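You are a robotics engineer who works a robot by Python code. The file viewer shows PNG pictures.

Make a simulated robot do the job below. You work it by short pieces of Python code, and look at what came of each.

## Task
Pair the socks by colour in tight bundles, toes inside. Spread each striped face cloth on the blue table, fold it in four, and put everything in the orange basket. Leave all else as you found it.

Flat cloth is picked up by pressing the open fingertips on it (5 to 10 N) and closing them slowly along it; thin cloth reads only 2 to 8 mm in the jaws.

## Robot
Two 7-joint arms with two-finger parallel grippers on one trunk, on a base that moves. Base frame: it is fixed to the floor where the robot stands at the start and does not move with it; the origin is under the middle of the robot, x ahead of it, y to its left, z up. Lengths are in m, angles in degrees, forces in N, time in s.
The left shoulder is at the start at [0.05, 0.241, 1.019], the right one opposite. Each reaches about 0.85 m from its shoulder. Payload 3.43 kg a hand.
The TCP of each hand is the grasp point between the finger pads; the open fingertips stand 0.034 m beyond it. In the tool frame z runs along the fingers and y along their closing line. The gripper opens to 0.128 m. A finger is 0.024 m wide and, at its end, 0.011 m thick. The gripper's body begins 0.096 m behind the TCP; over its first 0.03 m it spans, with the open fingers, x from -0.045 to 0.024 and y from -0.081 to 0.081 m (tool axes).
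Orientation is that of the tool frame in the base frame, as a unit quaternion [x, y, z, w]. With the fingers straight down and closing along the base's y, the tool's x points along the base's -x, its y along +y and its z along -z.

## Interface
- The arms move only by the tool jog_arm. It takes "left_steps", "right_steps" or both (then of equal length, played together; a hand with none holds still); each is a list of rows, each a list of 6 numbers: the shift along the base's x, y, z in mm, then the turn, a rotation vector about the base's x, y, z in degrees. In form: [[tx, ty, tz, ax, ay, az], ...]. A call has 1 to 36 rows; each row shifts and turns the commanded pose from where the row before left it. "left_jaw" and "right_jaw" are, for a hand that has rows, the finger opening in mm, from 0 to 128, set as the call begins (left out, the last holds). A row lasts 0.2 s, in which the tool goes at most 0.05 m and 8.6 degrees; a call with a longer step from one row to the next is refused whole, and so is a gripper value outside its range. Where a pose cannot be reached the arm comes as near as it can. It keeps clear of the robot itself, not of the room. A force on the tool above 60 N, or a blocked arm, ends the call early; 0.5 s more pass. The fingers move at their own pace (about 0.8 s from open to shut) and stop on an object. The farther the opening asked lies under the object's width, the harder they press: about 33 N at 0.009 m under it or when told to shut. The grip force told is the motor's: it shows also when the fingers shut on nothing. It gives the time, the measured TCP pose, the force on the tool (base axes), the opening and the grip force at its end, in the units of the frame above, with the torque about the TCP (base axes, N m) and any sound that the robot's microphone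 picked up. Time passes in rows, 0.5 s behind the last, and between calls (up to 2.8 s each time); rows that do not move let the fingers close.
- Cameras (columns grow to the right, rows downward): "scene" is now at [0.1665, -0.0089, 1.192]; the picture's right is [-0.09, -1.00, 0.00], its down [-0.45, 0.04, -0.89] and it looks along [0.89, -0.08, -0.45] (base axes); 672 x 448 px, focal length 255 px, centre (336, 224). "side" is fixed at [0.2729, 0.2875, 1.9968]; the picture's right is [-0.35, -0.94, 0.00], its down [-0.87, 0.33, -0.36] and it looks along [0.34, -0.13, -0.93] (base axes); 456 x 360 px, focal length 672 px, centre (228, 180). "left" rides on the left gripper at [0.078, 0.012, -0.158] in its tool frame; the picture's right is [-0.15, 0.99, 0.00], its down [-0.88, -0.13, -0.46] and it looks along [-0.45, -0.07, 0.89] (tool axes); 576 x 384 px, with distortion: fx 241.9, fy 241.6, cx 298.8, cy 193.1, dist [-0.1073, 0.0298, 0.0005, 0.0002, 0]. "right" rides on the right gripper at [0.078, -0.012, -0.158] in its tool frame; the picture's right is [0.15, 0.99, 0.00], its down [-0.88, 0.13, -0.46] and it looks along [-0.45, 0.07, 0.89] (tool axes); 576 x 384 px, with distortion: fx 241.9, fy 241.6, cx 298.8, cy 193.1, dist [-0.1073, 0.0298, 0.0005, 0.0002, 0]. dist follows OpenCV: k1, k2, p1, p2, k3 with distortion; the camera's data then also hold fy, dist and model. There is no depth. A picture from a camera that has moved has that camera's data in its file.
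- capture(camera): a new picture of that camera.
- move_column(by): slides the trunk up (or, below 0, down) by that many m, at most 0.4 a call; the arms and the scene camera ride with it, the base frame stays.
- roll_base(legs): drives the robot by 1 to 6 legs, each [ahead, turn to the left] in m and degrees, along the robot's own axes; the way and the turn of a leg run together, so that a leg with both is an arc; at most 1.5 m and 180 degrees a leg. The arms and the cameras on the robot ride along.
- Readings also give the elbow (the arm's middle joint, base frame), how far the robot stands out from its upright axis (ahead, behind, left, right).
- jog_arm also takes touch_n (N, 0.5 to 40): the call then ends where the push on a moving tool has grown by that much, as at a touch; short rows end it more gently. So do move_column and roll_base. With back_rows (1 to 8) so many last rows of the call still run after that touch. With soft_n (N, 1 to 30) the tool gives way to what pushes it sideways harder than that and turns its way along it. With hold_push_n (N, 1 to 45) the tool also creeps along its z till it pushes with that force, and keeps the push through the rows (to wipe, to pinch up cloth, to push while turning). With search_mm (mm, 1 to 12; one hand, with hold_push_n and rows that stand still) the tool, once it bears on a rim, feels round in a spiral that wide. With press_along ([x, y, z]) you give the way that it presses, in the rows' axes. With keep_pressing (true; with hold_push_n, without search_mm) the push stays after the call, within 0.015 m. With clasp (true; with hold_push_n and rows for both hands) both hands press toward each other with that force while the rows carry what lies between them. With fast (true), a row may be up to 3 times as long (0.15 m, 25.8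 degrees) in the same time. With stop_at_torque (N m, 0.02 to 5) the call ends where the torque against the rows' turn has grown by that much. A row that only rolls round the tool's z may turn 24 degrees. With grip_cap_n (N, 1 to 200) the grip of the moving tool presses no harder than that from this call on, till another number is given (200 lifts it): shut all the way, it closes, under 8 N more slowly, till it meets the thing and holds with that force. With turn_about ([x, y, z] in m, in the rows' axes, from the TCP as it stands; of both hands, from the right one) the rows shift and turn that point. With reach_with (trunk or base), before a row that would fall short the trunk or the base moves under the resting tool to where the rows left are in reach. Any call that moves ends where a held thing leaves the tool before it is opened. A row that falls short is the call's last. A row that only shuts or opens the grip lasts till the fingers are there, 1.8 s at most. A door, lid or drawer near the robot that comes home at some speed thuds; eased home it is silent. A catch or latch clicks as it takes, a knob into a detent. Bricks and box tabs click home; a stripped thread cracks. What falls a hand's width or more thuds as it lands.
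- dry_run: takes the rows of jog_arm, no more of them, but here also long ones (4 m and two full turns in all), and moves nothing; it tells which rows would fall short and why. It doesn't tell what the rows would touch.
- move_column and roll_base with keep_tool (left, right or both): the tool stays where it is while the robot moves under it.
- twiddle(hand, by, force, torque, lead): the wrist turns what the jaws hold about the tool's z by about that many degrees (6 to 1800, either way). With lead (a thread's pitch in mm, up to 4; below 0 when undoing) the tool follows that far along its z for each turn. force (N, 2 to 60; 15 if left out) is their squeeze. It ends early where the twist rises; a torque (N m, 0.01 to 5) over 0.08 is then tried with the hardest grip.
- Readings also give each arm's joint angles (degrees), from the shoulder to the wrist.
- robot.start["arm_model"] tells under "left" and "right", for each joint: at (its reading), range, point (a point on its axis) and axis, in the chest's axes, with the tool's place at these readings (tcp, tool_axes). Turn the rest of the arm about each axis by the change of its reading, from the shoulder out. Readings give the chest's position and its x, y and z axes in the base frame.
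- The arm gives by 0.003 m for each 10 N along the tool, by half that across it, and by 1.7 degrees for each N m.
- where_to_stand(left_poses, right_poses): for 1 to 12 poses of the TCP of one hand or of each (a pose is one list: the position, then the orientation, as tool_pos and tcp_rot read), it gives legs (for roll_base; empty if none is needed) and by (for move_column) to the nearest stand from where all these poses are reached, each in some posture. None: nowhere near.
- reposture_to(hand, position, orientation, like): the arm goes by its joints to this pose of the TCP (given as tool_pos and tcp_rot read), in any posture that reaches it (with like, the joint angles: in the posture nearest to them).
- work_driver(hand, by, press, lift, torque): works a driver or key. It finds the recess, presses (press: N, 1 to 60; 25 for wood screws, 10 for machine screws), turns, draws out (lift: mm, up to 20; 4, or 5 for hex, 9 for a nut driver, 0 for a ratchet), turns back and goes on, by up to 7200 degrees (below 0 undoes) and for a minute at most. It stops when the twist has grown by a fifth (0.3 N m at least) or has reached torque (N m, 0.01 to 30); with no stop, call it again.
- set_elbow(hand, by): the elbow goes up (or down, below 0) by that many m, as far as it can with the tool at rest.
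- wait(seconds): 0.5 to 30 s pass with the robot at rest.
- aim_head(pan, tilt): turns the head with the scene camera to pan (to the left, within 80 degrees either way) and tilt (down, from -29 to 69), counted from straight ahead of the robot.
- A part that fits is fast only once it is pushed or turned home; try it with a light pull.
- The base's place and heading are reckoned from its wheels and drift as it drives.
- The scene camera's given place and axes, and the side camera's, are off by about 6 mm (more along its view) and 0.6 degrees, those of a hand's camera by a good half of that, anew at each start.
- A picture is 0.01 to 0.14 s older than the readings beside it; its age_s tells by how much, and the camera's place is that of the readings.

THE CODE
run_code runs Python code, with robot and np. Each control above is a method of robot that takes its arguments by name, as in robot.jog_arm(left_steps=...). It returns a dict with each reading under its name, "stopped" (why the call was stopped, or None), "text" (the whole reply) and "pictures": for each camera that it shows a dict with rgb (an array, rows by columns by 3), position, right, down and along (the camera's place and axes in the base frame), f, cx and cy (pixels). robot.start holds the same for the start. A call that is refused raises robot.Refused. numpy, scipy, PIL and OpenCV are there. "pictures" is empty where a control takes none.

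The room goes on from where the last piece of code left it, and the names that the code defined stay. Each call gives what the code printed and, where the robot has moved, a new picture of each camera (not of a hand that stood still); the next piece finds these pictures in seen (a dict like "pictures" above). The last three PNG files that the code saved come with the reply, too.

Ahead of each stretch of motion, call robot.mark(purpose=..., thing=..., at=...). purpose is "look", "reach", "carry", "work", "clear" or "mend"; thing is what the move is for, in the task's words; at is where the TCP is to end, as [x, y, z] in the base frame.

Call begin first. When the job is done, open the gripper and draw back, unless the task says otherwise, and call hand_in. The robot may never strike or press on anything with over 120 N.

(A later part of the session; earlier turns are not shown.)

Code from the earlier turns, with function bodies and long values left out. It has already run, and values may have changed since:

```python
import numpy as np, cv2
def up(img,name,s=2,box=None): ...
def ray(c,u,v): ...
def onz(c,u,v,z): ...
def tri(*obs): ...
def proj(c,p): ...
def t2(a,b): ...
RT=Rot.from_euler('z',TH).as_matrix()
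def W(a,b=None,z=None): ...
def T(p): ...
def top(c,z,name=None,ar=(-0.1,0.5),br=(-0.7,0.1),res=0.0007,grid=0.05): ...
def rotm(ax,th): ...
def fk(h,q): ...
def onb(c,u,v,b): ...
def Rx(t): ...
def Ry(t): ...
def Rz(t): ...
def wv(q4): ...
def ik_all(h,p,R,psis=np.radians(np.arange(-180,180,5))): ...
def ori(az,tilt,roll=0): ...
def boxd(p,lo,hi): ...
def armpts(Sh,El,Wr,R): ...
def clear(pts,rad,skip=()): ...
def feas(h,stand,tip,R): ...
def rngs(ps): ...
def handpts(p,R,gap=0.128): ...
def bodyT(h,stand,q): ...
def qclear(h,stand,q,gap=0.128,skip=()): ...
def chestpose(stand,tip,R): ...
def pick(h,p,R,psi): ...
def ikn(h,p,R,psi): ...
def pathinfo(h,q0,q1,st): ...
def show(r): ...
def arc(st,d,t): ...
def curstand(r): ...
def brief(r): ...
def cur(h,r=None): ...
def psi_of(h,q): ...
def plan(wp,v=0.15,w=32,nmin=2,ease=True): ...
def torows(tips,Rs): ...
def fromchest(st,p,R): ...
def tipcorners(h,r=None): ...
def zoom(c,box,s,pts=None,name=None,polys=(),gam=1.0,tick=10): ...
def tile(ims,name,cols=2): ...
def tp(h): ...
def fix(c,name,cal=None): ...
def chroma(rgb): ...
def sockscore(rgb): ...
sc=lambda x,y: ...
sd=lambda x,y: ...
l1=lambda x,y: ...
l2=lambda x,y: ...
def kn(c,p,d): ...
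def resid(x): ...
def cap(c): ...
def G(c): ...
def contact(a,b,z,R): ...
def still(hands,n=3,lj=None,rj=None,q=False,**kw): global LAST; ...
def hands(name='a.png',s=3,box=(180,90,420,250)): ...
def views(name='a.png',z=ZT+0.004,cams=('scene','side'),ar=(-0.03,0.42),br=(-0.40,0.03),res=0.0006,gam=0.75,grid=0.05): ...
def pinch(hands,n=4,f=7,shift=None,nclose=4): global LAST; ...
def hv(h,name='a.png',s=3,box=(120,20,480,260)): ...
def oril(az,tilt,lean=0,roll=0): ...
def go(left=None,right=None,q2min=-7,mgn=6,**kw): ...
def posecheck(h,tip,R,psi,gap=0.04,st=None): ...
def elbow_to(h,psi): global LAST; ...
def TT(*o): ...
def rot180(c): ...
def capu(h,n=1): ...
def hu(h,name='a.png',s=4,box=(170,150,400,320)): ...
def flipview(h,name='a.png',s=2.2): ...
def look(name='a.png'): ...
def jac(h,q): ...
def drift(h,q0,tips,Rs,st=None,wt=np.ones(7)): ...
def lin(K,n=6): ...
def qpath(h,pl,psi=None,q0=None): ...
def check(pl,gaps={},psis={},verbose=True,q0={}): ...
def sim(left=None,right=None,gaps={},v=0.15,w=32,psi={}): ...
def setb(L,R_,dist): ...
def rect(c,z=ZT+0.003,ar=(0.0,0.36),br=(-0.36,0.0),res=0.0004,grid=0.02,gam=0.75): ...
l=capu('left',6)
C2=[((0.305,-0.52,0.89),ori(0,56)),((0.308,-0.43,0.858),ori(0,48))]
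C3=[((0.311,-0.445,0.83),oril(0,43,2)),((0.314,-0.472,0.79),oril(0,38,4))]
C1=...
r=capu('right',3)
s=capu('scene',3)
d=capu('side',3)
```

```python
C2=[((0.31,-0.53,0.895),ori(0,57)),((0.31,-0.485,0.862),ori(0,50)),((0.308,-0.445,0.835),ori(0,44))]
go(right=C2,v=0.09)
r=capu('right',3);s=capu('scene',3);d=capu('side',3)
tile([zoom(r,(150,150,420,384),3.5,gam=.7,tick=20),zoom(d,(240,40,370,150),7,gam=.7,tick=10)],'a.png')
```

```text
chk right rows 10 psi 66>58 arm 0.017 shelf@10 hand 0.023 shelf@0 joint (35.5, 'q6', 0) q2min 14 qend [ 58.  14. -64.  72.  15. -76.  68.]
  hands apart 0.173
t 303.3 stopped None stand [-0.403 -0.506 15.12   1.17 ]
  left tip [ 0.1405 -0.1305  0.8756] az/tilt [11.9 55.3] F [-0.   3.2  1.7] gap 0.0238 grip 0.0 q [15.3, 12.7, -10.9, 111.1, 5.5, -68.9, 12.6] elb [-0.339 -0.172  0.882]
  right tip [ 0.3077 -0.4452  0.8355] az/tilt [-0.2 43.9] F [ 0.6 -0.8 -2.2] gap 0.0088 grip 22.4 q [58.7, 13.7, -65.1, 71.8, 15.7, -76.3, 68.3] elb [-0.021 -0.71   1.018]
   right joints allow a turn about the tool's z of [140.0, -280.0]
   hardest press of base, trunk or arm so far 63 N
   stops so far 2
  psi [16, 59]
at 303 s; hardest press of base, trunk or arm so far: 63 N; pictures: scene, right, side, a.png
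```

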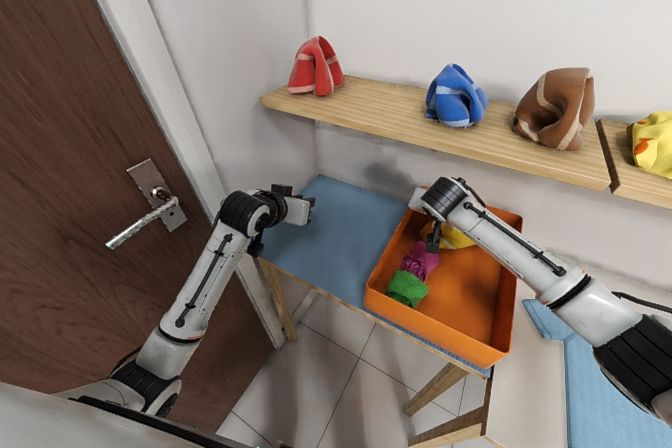

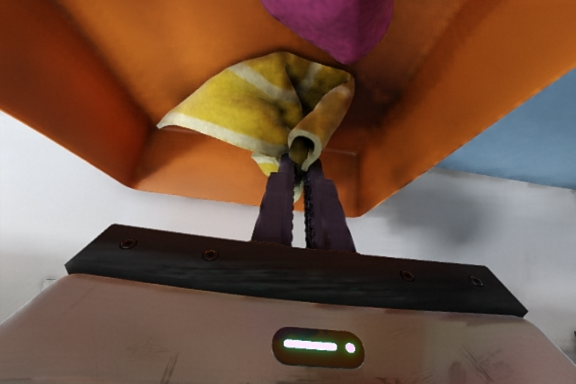

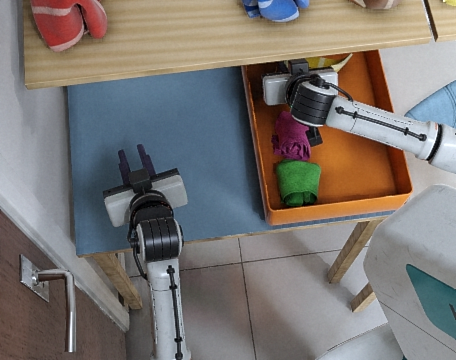

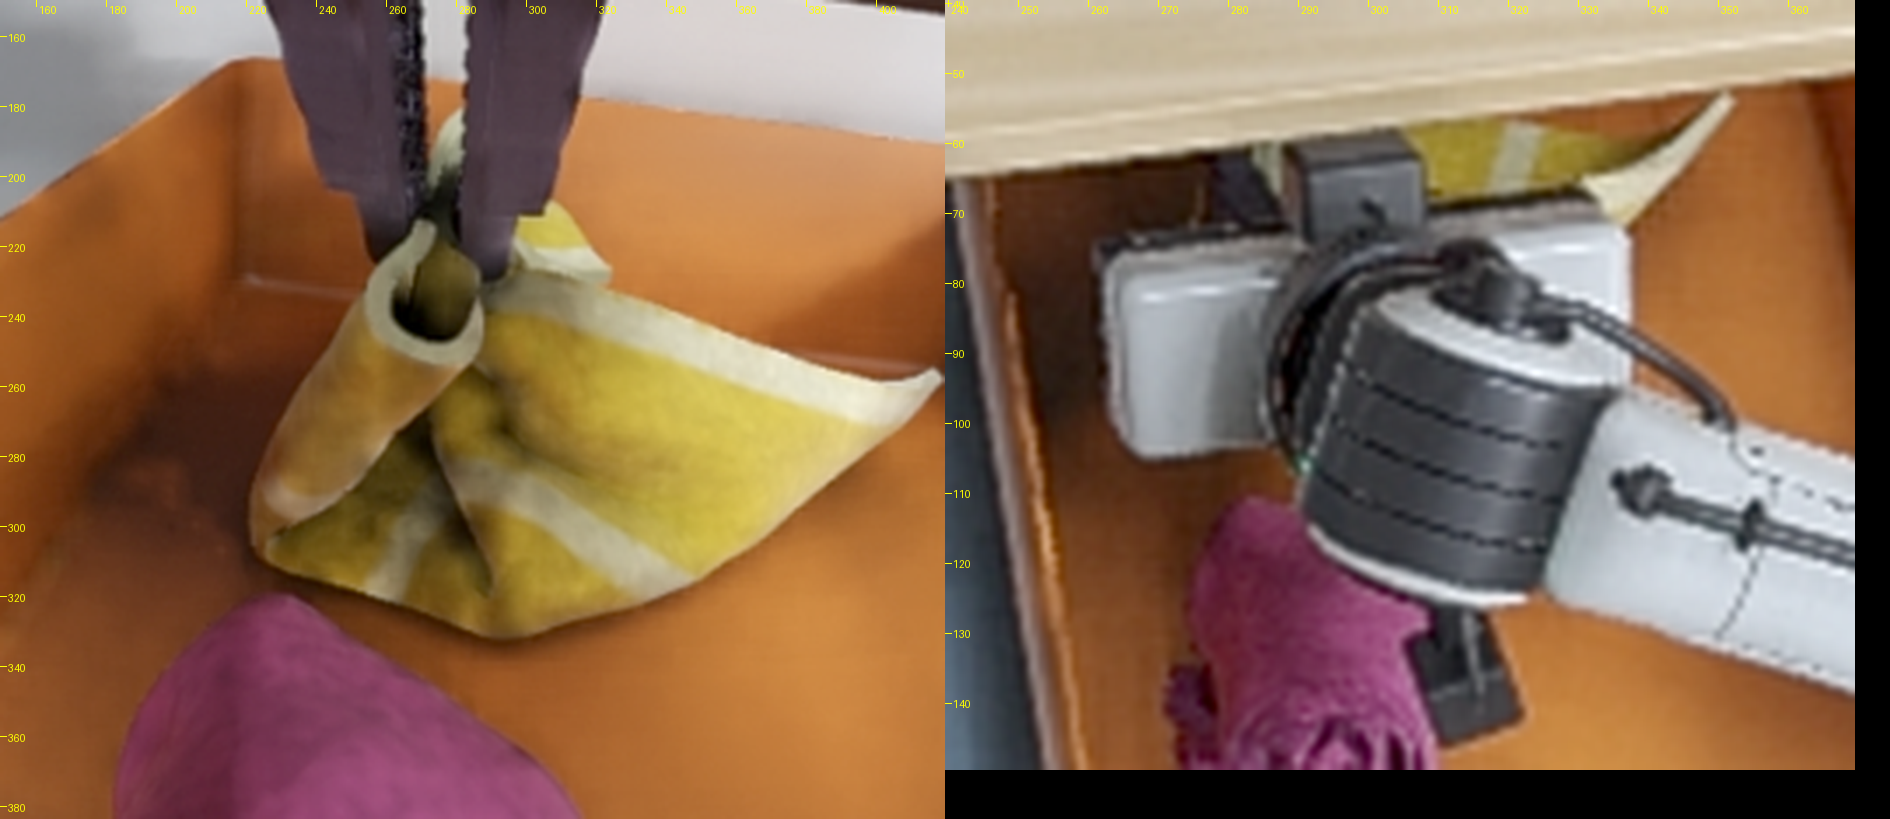

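```python
C3=[((0.308,-0.412,0.852),ori(0,45)),((0.305,-0.445,0.845),oril(0,43,2)),((0.305,-0.473,0.805),oril(0,38,4))]
go(right=C3,v=0.07)
r=capu('right',3);s=capu('scene',3);d=capu('side',3)
tile([zoom(r,(150,150,420,384),3.5,gam=.7,tick=20),zoom(d,(240,40,370,150),7,gam=.7,tick=10)],'a.png')
```

```text
chk right rows 10 psi 59>58 arm 0.006 shelf@7 hand 0.019 bL@3 joint (31.4, 'q2', 3) q2min 8 qend [ 56.  19. -62.  73.  23. -72.  65.]
  hands apart 0.145
t 305.9 stopped None stand [-0.403 -0.505 15.12   1.17 ]
  left tip [ 0.1404 -0.1304  0.8755] az/tilt [11.9 55.3] F [0.7 3.1 2.1] gap 0.0238 grip 0.0 q [15.3, 12.7, -10.9, 111.1, 5.5, -68.8, 12.6] elb [-0.339 -0.172  0.883]
  right tip [ 0.3053 -0.4733  0.8049] az/tilt [ 5.  38.2] F [ 1.9  1.8 -1. ] gap 0.0088 grip 23.0 q [55.6, 18.6, -61.4, 72.6, 22.4, -72.2, 65.2] elb [-0.026 -0.739  1.009]
   right joints allow a turn about the tool's z of [150.0, -270.0]
   hardest press of base, trunk or arm so far 63 N
   stops so far 2
  psi [16, 58]
at 306 s; hardest press of base, trunk or arm so far: 63 N; pictures: scene, right, side, a.png
```

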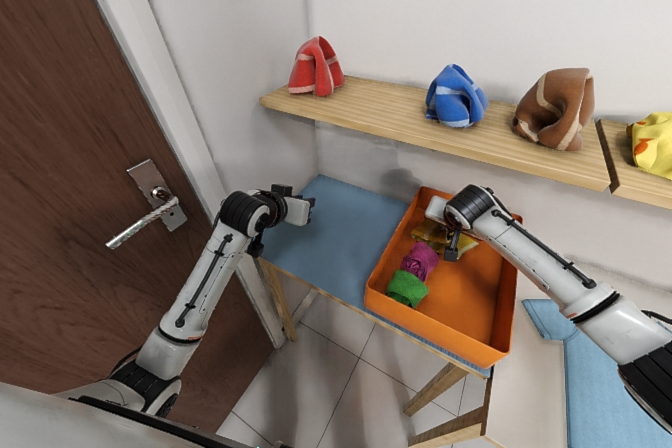

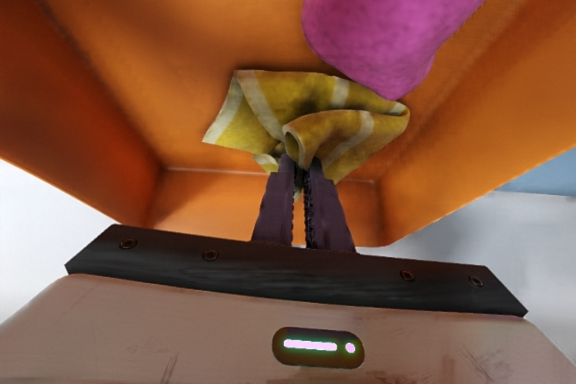

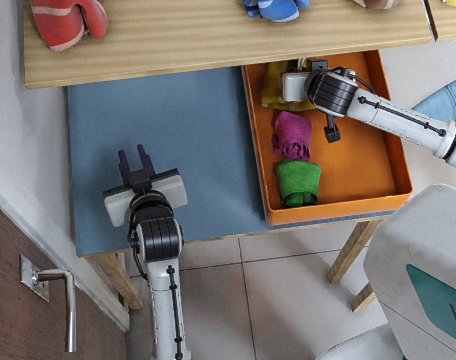

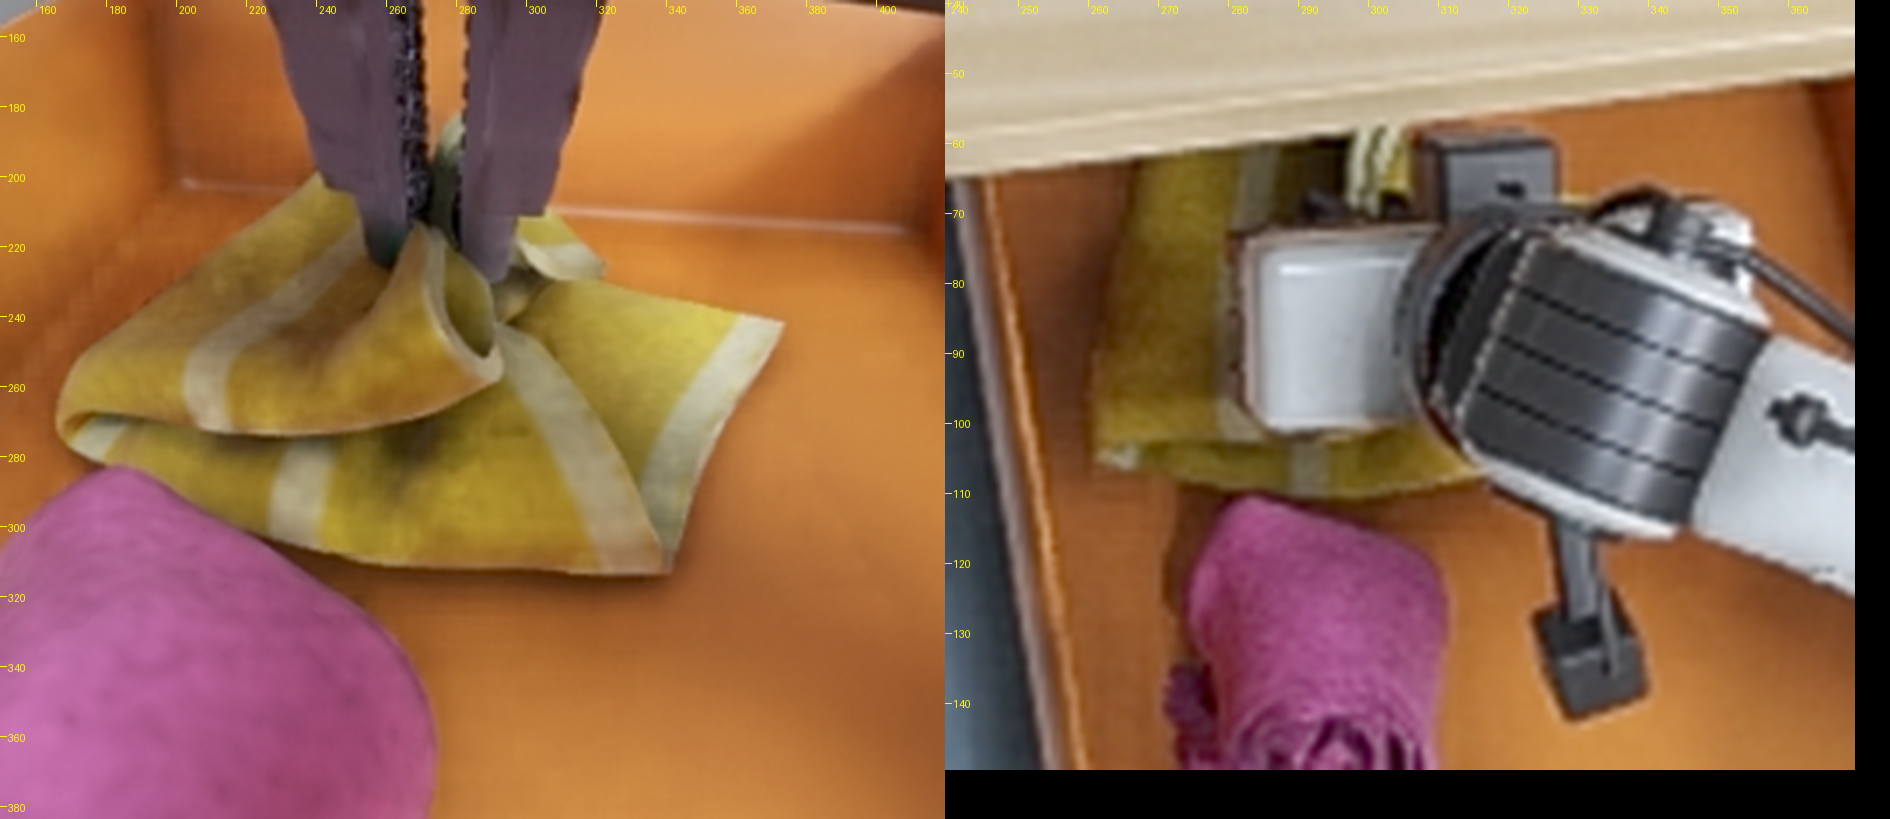

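```python
for n,p,z in(('corner4',(374,242),.767),('nearfold end',(340,313),.768),('O',(168,274),.772),('far edge4',(310,230),.767),('top tube end',(293,256),.80),('stripe bottom',(235,305),.768),('stripe top',(208,272),.785),('back wall L',(201,202),.765),('back wall R',(408,216),.765)): print(n,T(onz(r,*p,z)).round(3))
tile([rect(d,z=0.775,ar=(0.15,0.40),br=(-0.64,-0.35),res=0.0004),rect(s,z=0.775,ar=(0.15,0.40),br=(-0.64,-0.35),res=0.0004)],'a.png')
```

```text
corner4 [ 0.33  -0.567  0.767]
nearfold end [ 0.243 -0.523  0.768]
O [ 0.257 -0.393  0.772]
far edge4 [ 0.343 -0.504  0.767]
top tube end [ 0.26  -0.488  0.8  ]
stripe bottom [ 0.24  -0.451  0.768]
stripe top [ 0.252 -0.429  0.785]
back wall L [ 0.39  -0.366  0.765]
back wall R [ 0.392 -0.625  0.765]
at 306 s; hardest press of base, trunk or arm so far: 63 N; pictures: a.png
```

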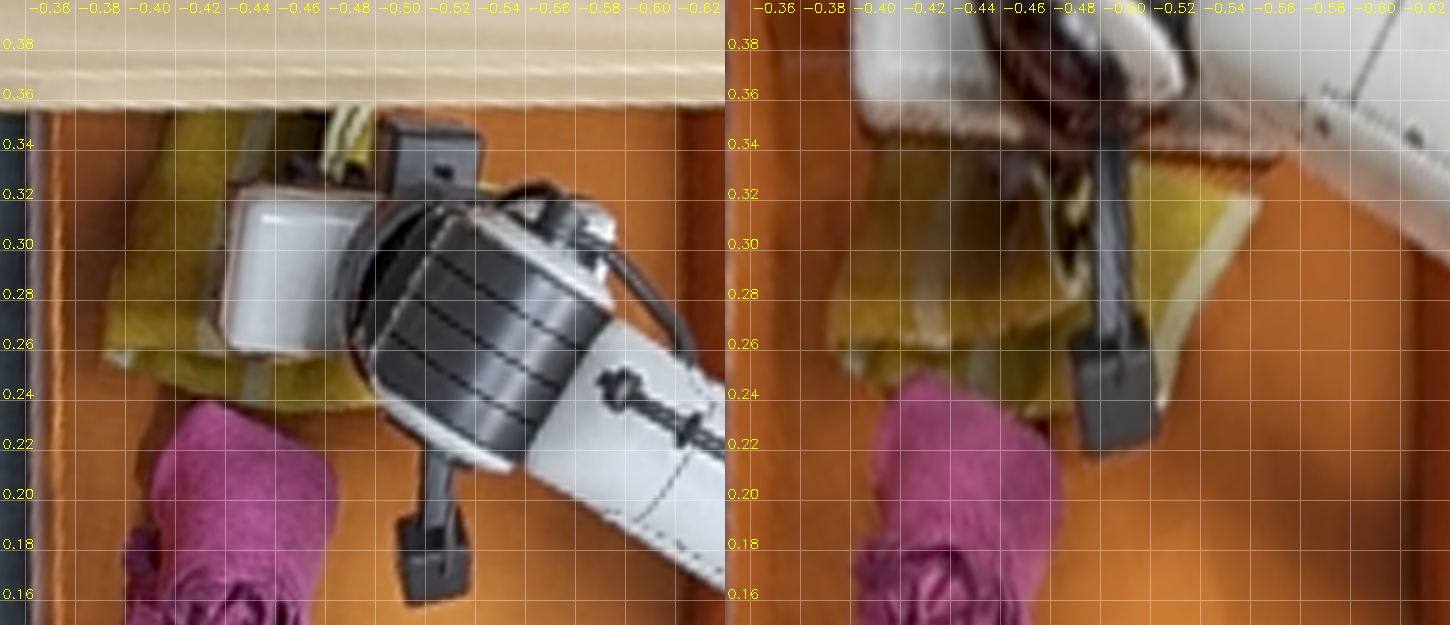

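```python
R=oril(-19,36,5)
go(right=[((0.292,-0.495,0.80),oril(-10,37,5)),((0.283,-0.506,0.786),R)],v=0.06)
r=capu('right',3);i1=zoom(r,(130,150,420,384),3.2,gam=.7,tick=20)
print(T(onz(r,340,250,.767)))
tile([i1,rect(capu('side',2),z=0.775,ar=(0.15,0.40),br=(-0.64,-0.35),res=0.0004)],'a.png')
```

```text
chk right rows 5 psi 58>55 arm 0.014 shelf@0 hand 0.060 bL@5 joint (32.0, 'q6', 5) q2min 16 qend [ 53.  16. -60.  72.  16. -83.  82.]
  hands apart 0.197
t 307.3 stopped None stand [-0.403 -0.505 15.12   1.17 ]
  left tip [ 0.1405 -0.1304  0.8756] az/tilt [11.9 55.3] F [0.7 3.  2. ] gap 0.0238 grip 0.2 q [15.3, 12.7, -10.9, 111.1, 5.5, -68.8, 12.6] elb [-0.339 -0.172  0.883]
  right tip [ 0.2827 -0.5052  0.7866] az/tilt [-12.   36.1] F [-0.1  0.6 -1. ] gap 0.0088 grip 23.7 q [52.7, 15.6, -59.2, 72.2, 15.9, -83.1, 81.5] elb [-0.036 -0.726  0.995]
   right joints allow a turn about the tool's z of [130.0, -290.0]
   hardest press of base, trunk or arm so far 63 N
   stops so far 2
  psi [16, 54]
[ 0.2503 -0.549   0.767 ]
at 307 s; hardest press of base, trunk or arm so far: 63 N; pictures: scene, right, side, a.png
```

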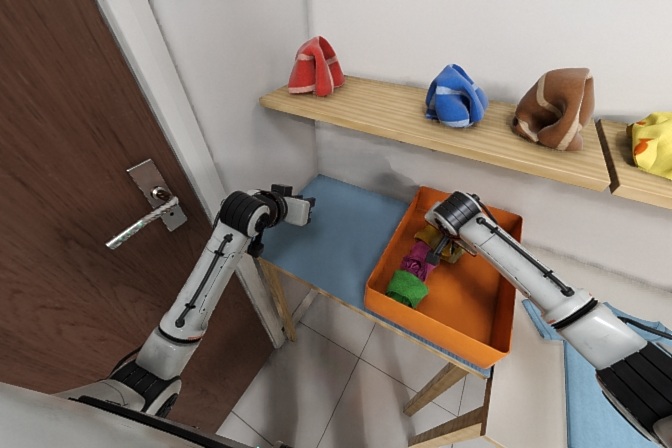

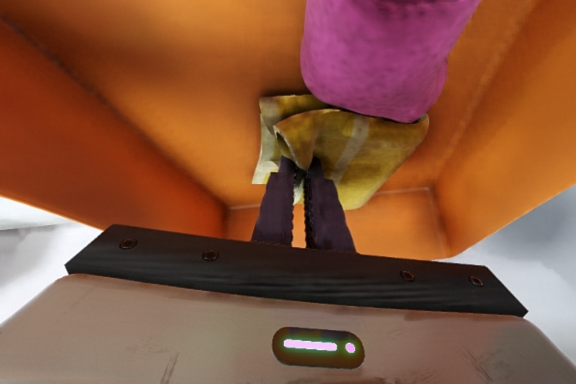

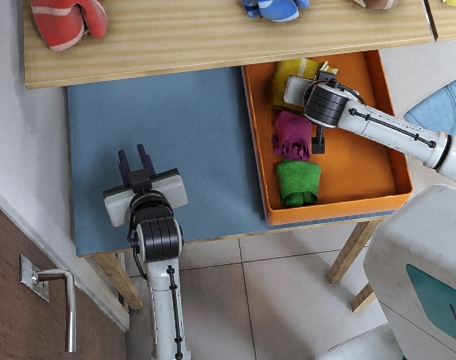

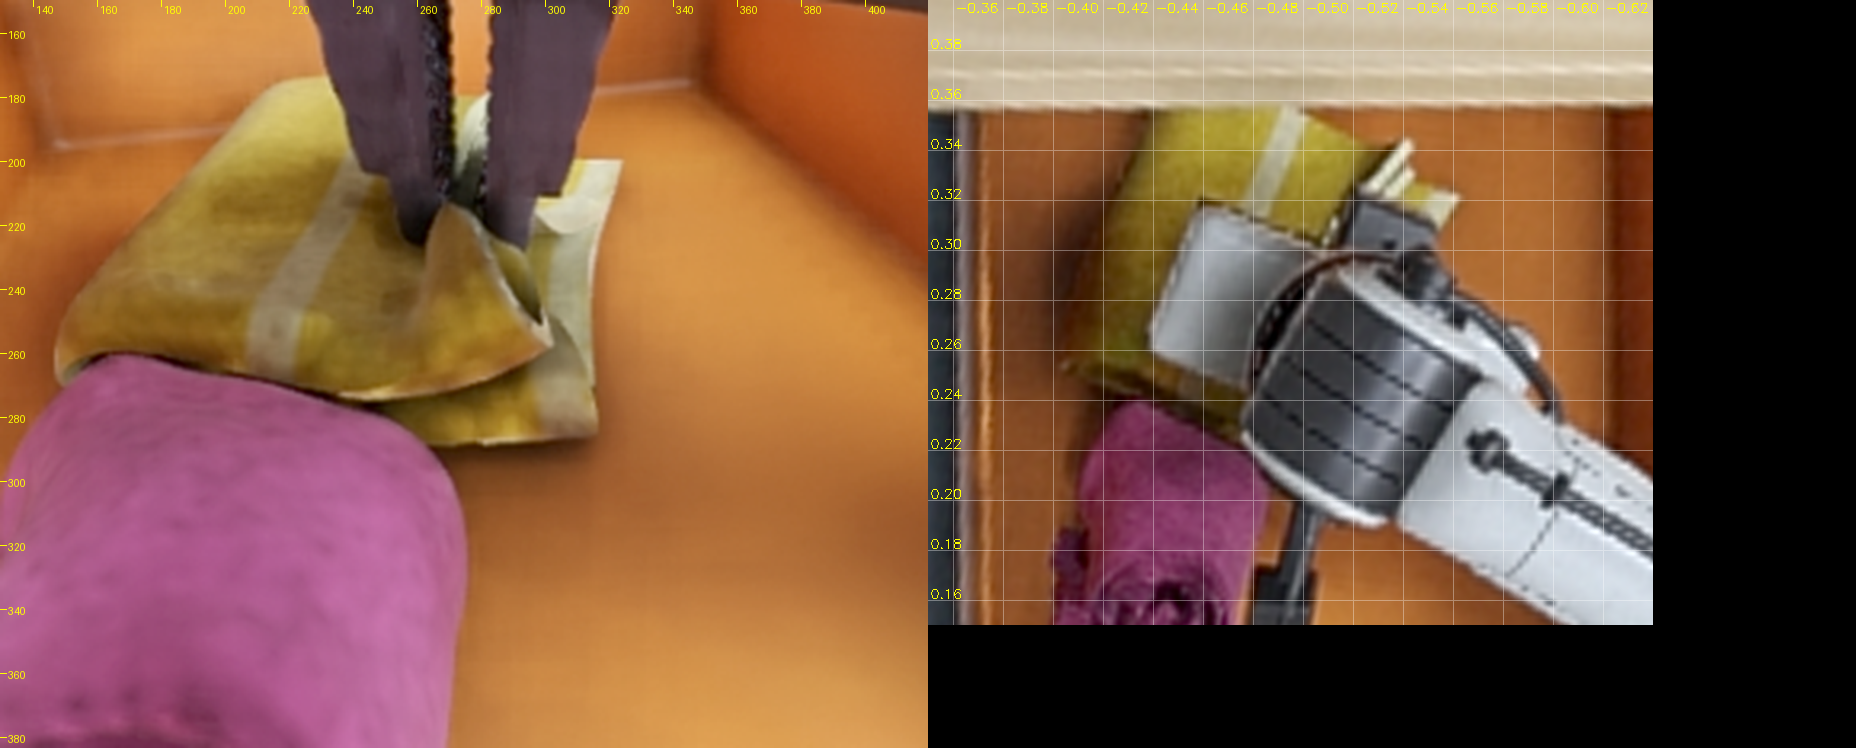

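```python
robot.mark(purpose='clear',thing='yellow face cloth',at=list(W(np.array([0.15,-0.47,0.95]))))
t,R=cur('right')
go(right=[(t+[-0.005,-0.016,0.002],R)],rj=44,nmin=3,ease=False,hold=1,quiet=True)
go(right=[(t+[-0.008,-0.016,0.035],oril(-15,39,3)),((0.21,-0.49,0.90),ori(0,52)),((0.15,-0.46,0.97),ori(12,66))],v=0.17)
s=capu('scene',6);d=capu('side',6);r=capu('right',3)
tile([rect(d,z=0.775,ar=(0.15,0.40),br=(-0.64,-0.35),res=0.0005),zoom(r,(150,200,420,384),3,gam=.7,tick=20)],'a.png')
tile([zoom(s,(280,28,355,103),9,gam=.8,tick=10),zoom(s,(418,55,495,132),9,gam=.7,tick=10),zoom(d,(25,0,115,55),8,gam=.8,tick=10),zoom(d,(235,0,325,35),8,gam=.7,tick=10)],'b.png',cols=2)
```

```text
chk right rows 8 psi 55>63 arm 0.028 shelf@1 hand 0.050 shelf@3 joint (16.8, 'q4', 8) q2min 19 qend [ 53.  30. -73. 127.  -5. -98.  76.]
  hands apart 0.172
t 310.6 stopped None stand [-0.403 -0.505 15.12   1.169]
  left tip [ 0.1405 -0.1303  0.8756] az/tilt [11.9 55.3] F [-0.7  3.   2.3] gap 0.0238 grip 0.2 q [15.4, 12.7, -10.9, 111.2, 5.5, -69.0, 12.6] elb [-0.339 -0.172  0.882]
  right tip [ 0.1496 -0.4604  0.9709] az/tilt [11.8 66.3] F [ 2.1 -0.3 -3.4] gap 0.0439 grip 0.1 q [54.2, 29.8, -74.4, 127.4, -4.8, -98.7, 77.2] elb [-0.035 -0.798  1.01 ]
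   right joints allow a turn about the tool's z of [140.0, -320.0]
   hardest press of base, trunk or arm so far 63 N
   stops so far 2
  psi [16, 64]
at 311 s; hardest press of base, trunk or arm so far: 63 N; pictures: scene, right, side, a.png, b.png
```

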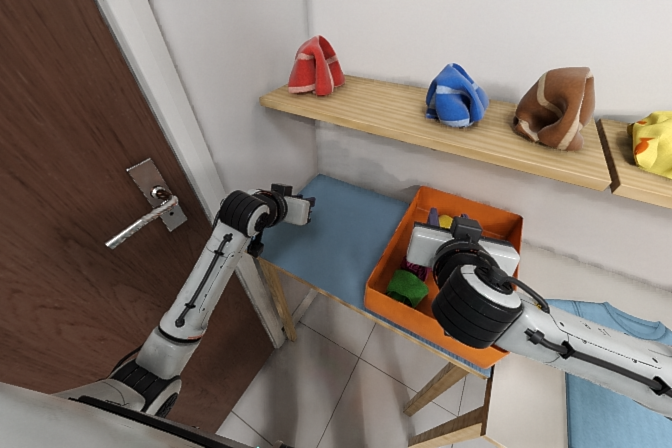

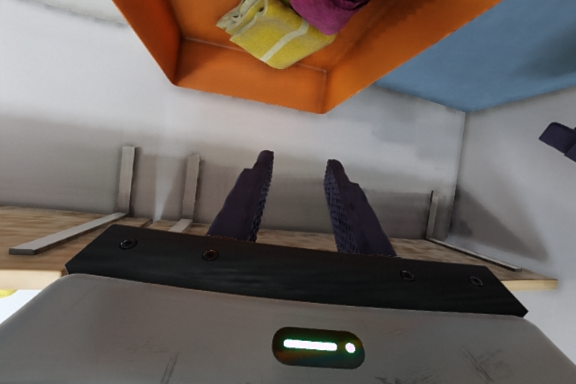

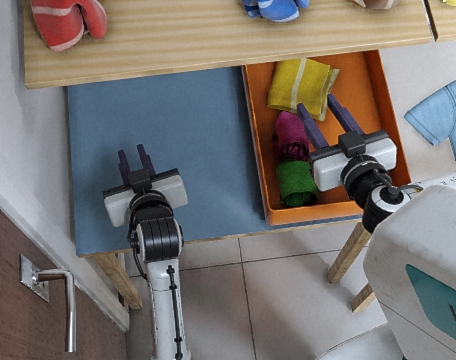

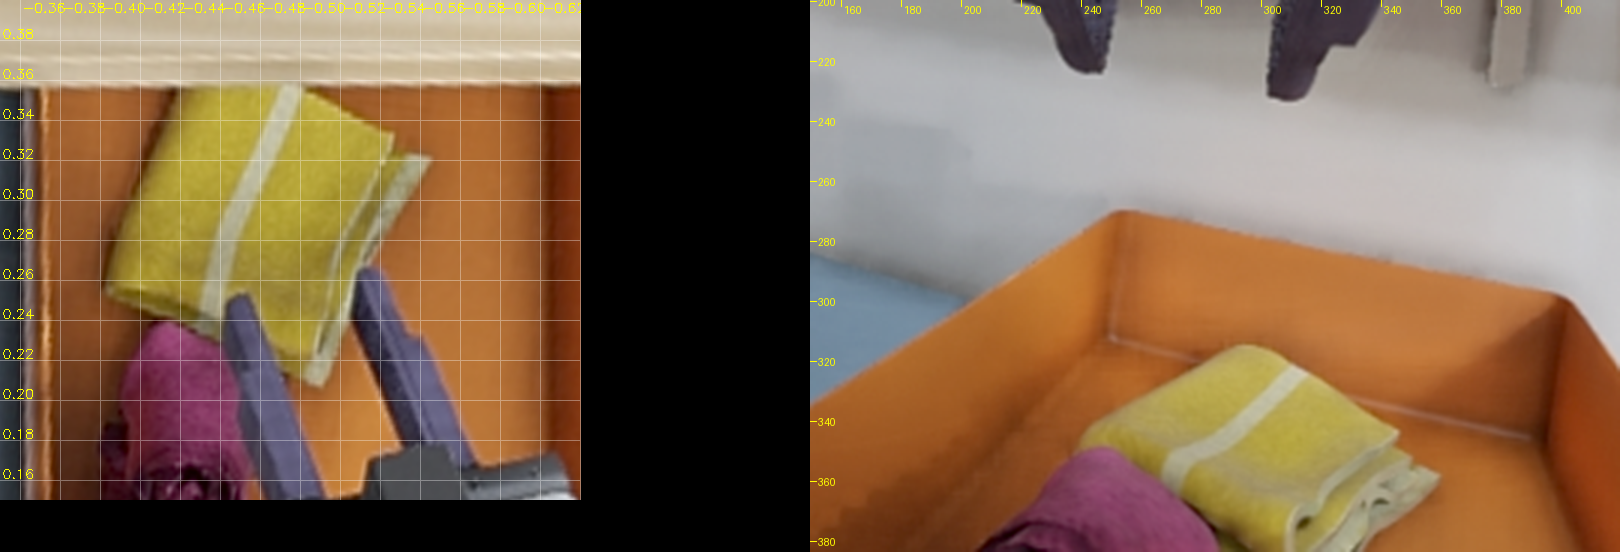

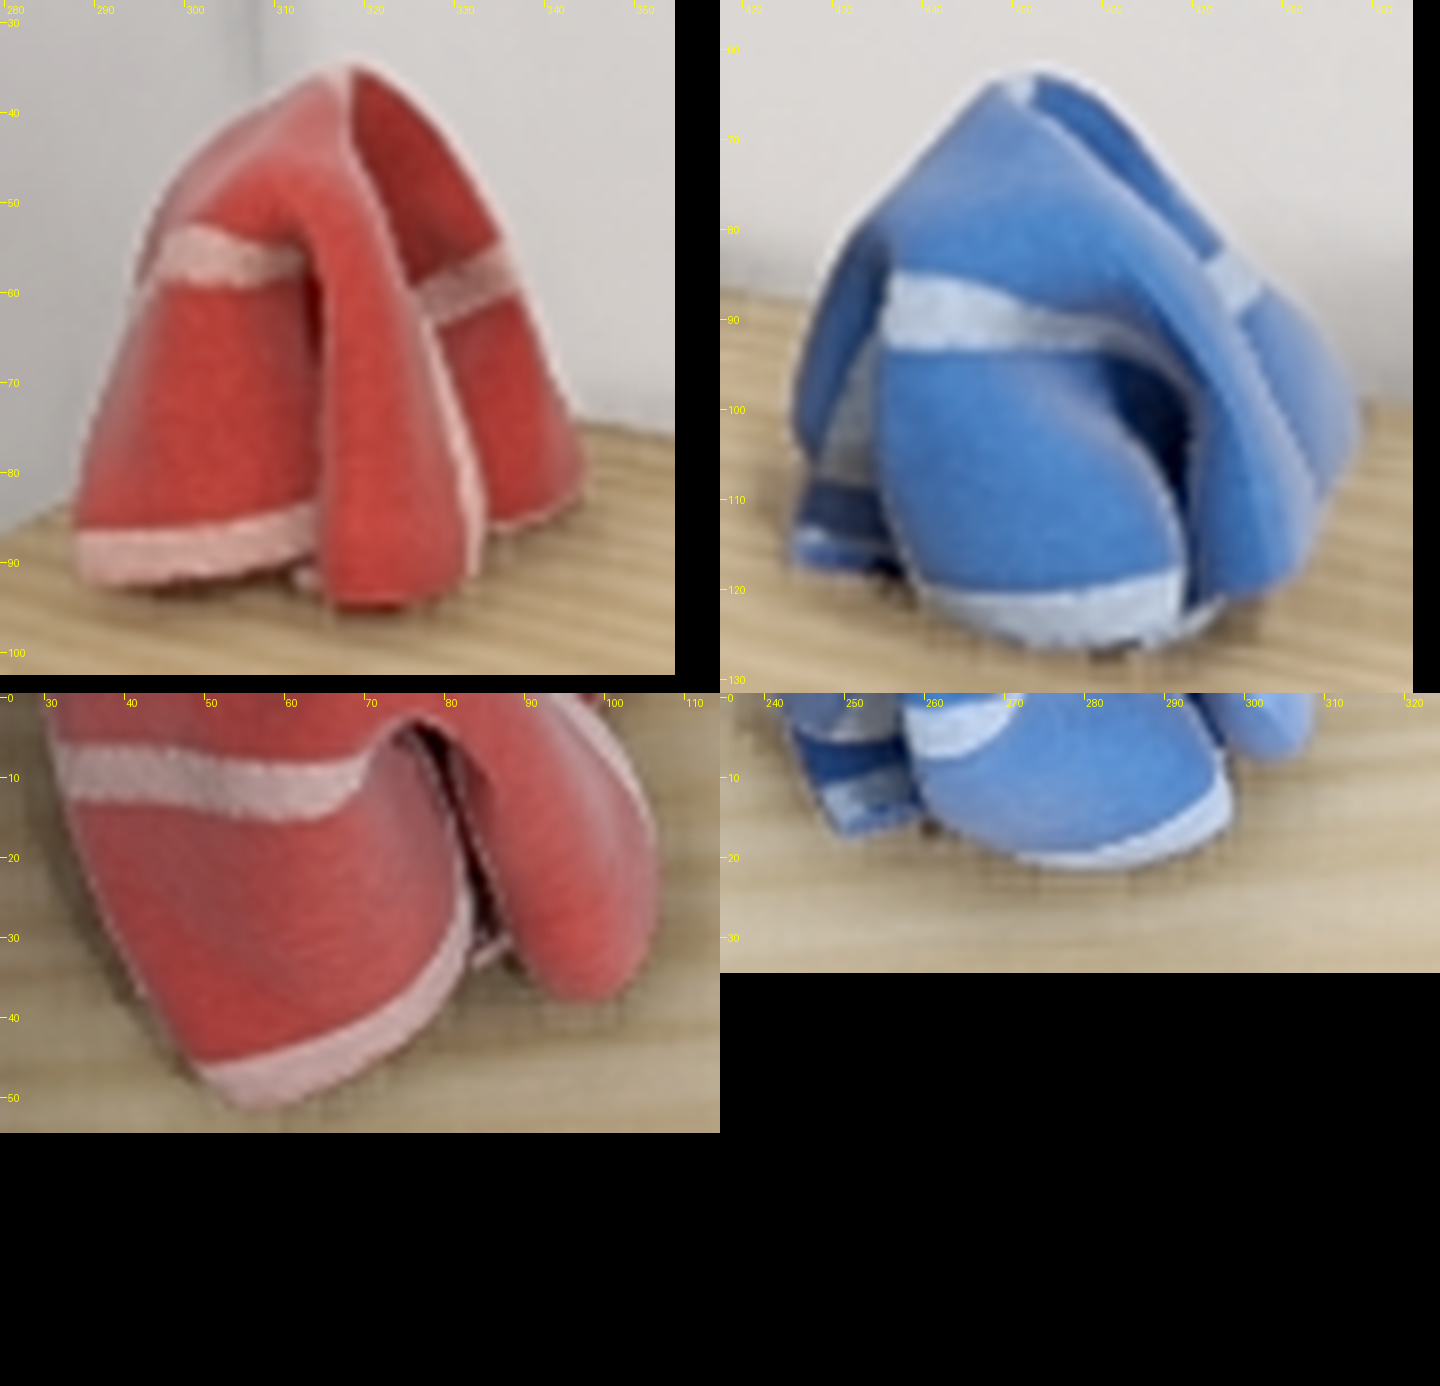

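```python
print('hem',TT((s,459,125),(d,284,21)),'stripe L',TT((s,436,90),(d,259,4)))
o,dv=ray(s,452,63)
for a in(0.28,0.30,0.32):
    k=(a-T(o)[0])/(RT.T@dv)[0];print(T(o+dv*k).round(3))
RW=[((0.125,-0.425,1.03),ori(14,72)),((0.125,-0.405,1.14),ori(14,78)),((0.20,-0.405,1.225),ori(10,72))]
sim(None,RW,gaps={'right':50});
sim(None,RW+[((0.31,-0.415,1.18),ori(8,62))],gaps={'right':50});
```

```text
hem (array([ 0.2367, -0.414 ,  1.1027]), [0.0052, 0.0052]) stripe L (array([ 0.2337, -0.3654,  1.1555]), [0.0011, 0.0011])
[ 0.28  -0.371  1.186]
[ 0.3   -0.368  1.182]
[ 0.32  -0.365  1.177]
  chk right rows 11 psi 64>60 arm 0.086 shelf@9 hand 0.038 shelf@5 joint (0.8, 'q6', 8) q2min 11 qend [  81.   11.  -54.  108.   11. -109.   58.]
  hands apart 0.155
  chk right rows 15 psi 64>54 arm 0.086 shelf@9 hand 0.038 shelf@5 joint (0.8, 'q6', 8) q2min 10 qend [ 81.  11. -50.  84.  17. -94.  50.]
  hands apart 0.155
at 311 s; hardest press of base, trunk or arm so far: 63 N; pictures: none, as the robot has not moved
```

```python
for az,tl_,b in((22,84,-0.41),(28,84,-0.40),(25,88,-0.42),(32,80,-0.39)):
    RW=[((0.135,-0.43,1.025),ori(az-4,tl_-8)),((0.135,b,1.135),ori(az,tl_)),((0.21,-0.39,1.215),ori(az-4,76))]
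    print(az,tl_,b);sim(None,RW,gaps={'right':50});
```

```text
22 84 -0.41
  chk right rows 11 psi 64>64 arm 0.084 shelf@10 hand 0.025 shelf@5 joint (10.8, 'q4', 6) q2min 18 qend [ 80.  18. -57. 112.  14. -96.  60.]
  hands apart 0.170
28 84 -0.4
  chk right rows 11 psi 64>66 arm 0.085 shelf@10 hand 0.021 shelf@5 joint (10.0, 'q4', 6) q2min 23 qend [ 80.  23. -58. 114.  21. -89.  59.]
  hands apart 0.173
25 88 -0.42
  chk right rows 12 psi 64>66 arm 0.085 shelf@11 hand 0.023 shelf@6 joint (8.0, 'q4', 7) q2min 21 qend [ 81.  21. -58. 113.  18. -92.  60.]
  hands apart 0.172
32 80 -0.39
  chk right rows 12 psi 64>66 arm 0.088 shelf@11 hand 0.018 shelf@6 joint (9.5, 'q4', 4) q2min 27 qend [ 81.  27. -57. 115.  25. -83.  58.]
  hands apart 0.170
at 311 s; hardest press of base, trunk or arm so far: 63 N; pictures: none, as the robot has not moved
```

```python
robot.mark(purpose='reach',thing='blue face cloth',at=list(W(np.array([0.26,-0.385,1.19]))))
RW=[((0.133,-0.43,1.025),ori(18,76)),((0.133,-0.41,1.135),ori(22,84)),((0.205,-0.395,1.215),ori(18,75))]
go(right=RW,rj=50,v=0.17)
r=capu('right',4);s=capu('scene',4)
zoom(r,(150,120,420,360),5,gam=.75,tick=20,name='a.png');
```

```text
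chk right rows 10 psi 64>64 arm 0.084 shelf@9 hand 0.027 shelf@5 joint (10.5, 'q4', 6) q2min 18 qend [ 80.  18. -56. 113.  15. -98.  59.]
  hands apart 0.170
t 313.0 stopped None stand [-0.403 -0.506 15.12   1.169]
  left tip [ 0.1404 -0.1306  0.8756] az/tilt [11.9 55.3] F [-1.   1.8  1.9] gap 0.0238 grip 0.0 q [15.3, 12.7, -10.9, 111.1, 5.5, -69.0, 12.6] elb [-0.339 -0.172  0.882]
  right tip [ 0.2054 -0.3956  1.2144] az/tilt [18.  74.8] F [-0.4  2.  -2. ] gap 0.0496 grip 0.0 q [79.7, 18.0, -56.3, 112.7, 15.6, -97.6, 59.1] elb [ 0.016 -0.725  1.126]
   right joints allow a turn about the tool's z of [140.0, -300.0]
   hardest press of base, trunk or arm so far 63 N
   stops so far 2
  psi [16, 63]
at 313 s; hardest press of base, trunk or arm so far: 63 N; pictures: scene, right, side, a.png
```

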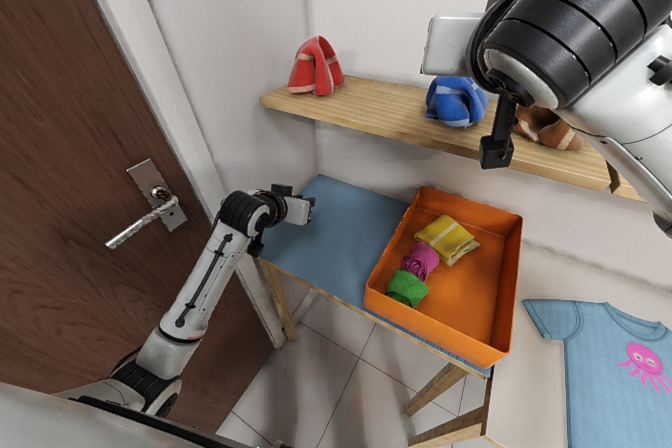

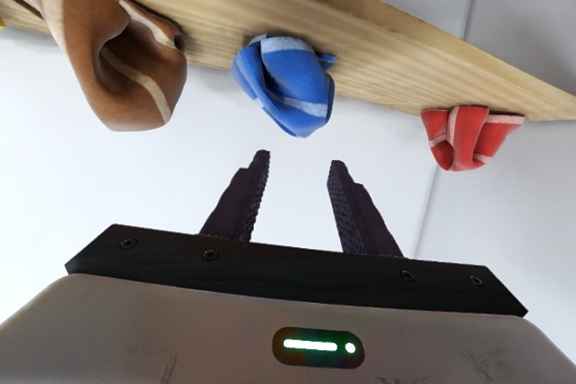

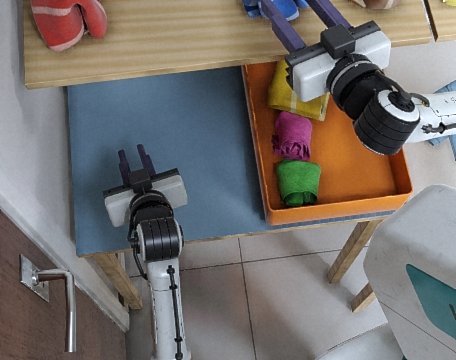

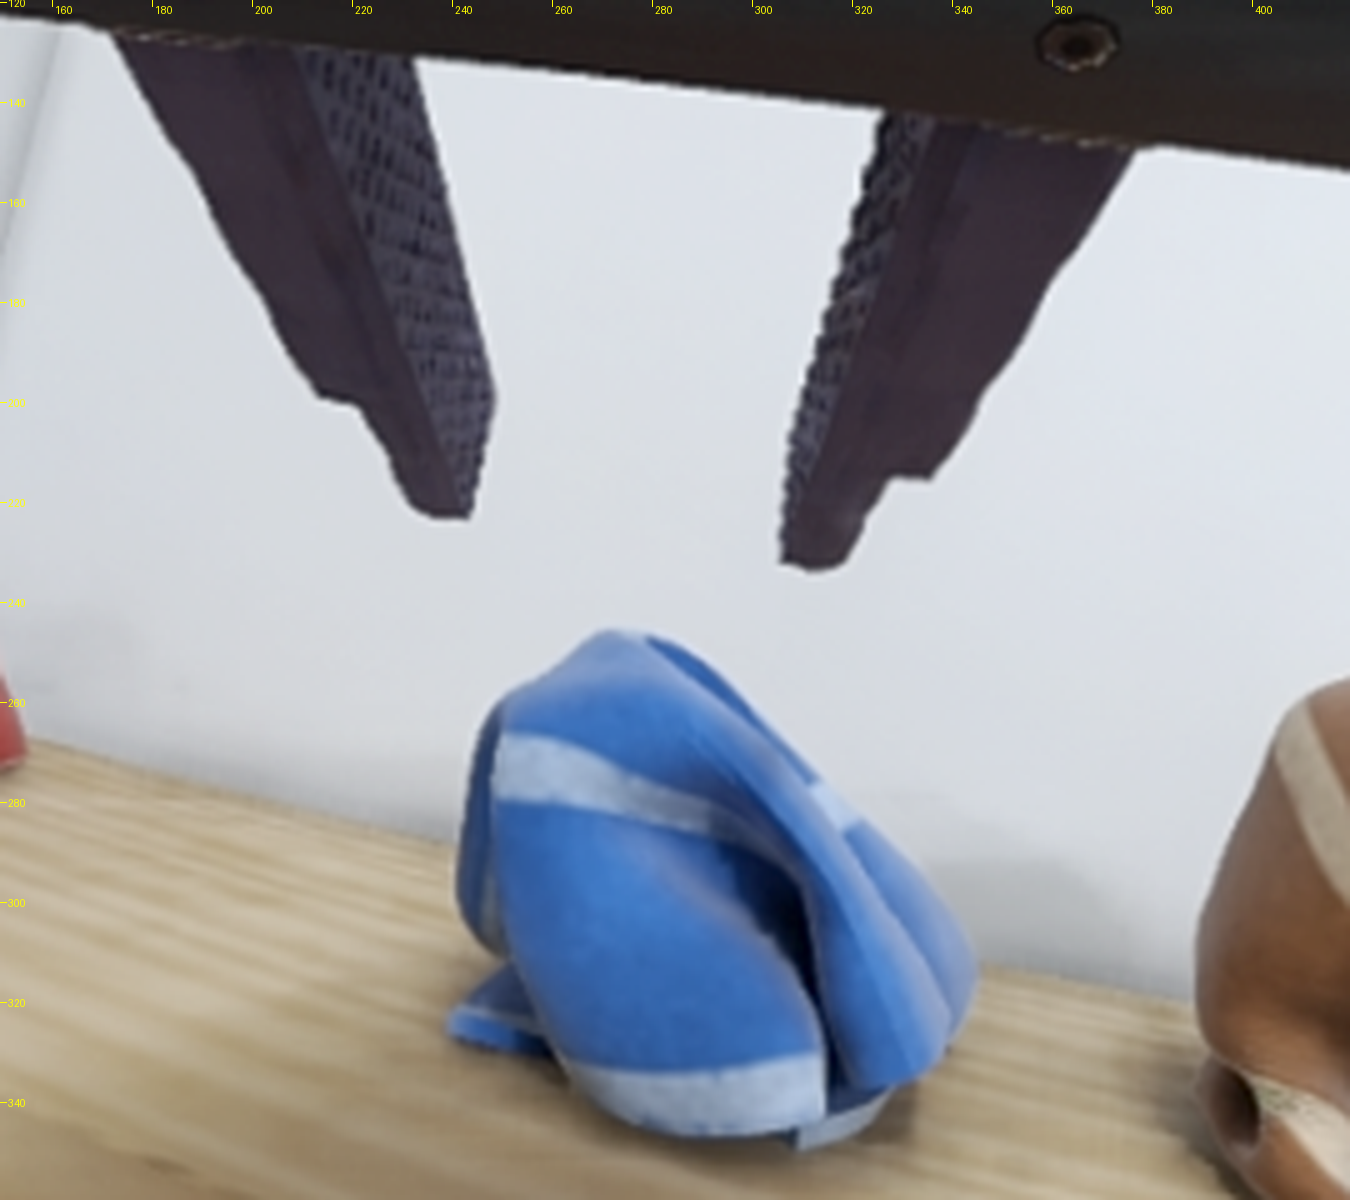

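```python
r=capu('right',10)
tile([zoom(r,(232,300,282,345),14,gam=.7,tick=10),zoom(r,(292,315,345,360),14,gam=.7,tick=10),zoom(r,(250,235,310,280),12,gam=.9,tick=10)],'a.png',cols=2)
s0=dict(s)
print('apex',TT((r,273,246),(s,452,63)),'stripeL',TT((r,249,273),(s,436,89)),'corner',TT((r,309.5,348.5),(s,469,125)),'low',TT((r,239,324),(s,425,115)))
```

```text
apex (array([ 0.2726, -0.3712,  1.1869]), [0.0017, 0.0017]) stripeL (array([ 0.2319, -0.3646,  1.1577]), [0.0003, 0.0003]) corner (array([ 0.2052, -0.4356,  1.1192]), [0.0021, 0.0021]) low (array([ 0.2517, -0.3532,  1.1028]), [0.0005, 0.0005])
at 313 s; hardest press of base, trunk or arm so far: 63 N; pictures: a.png
```

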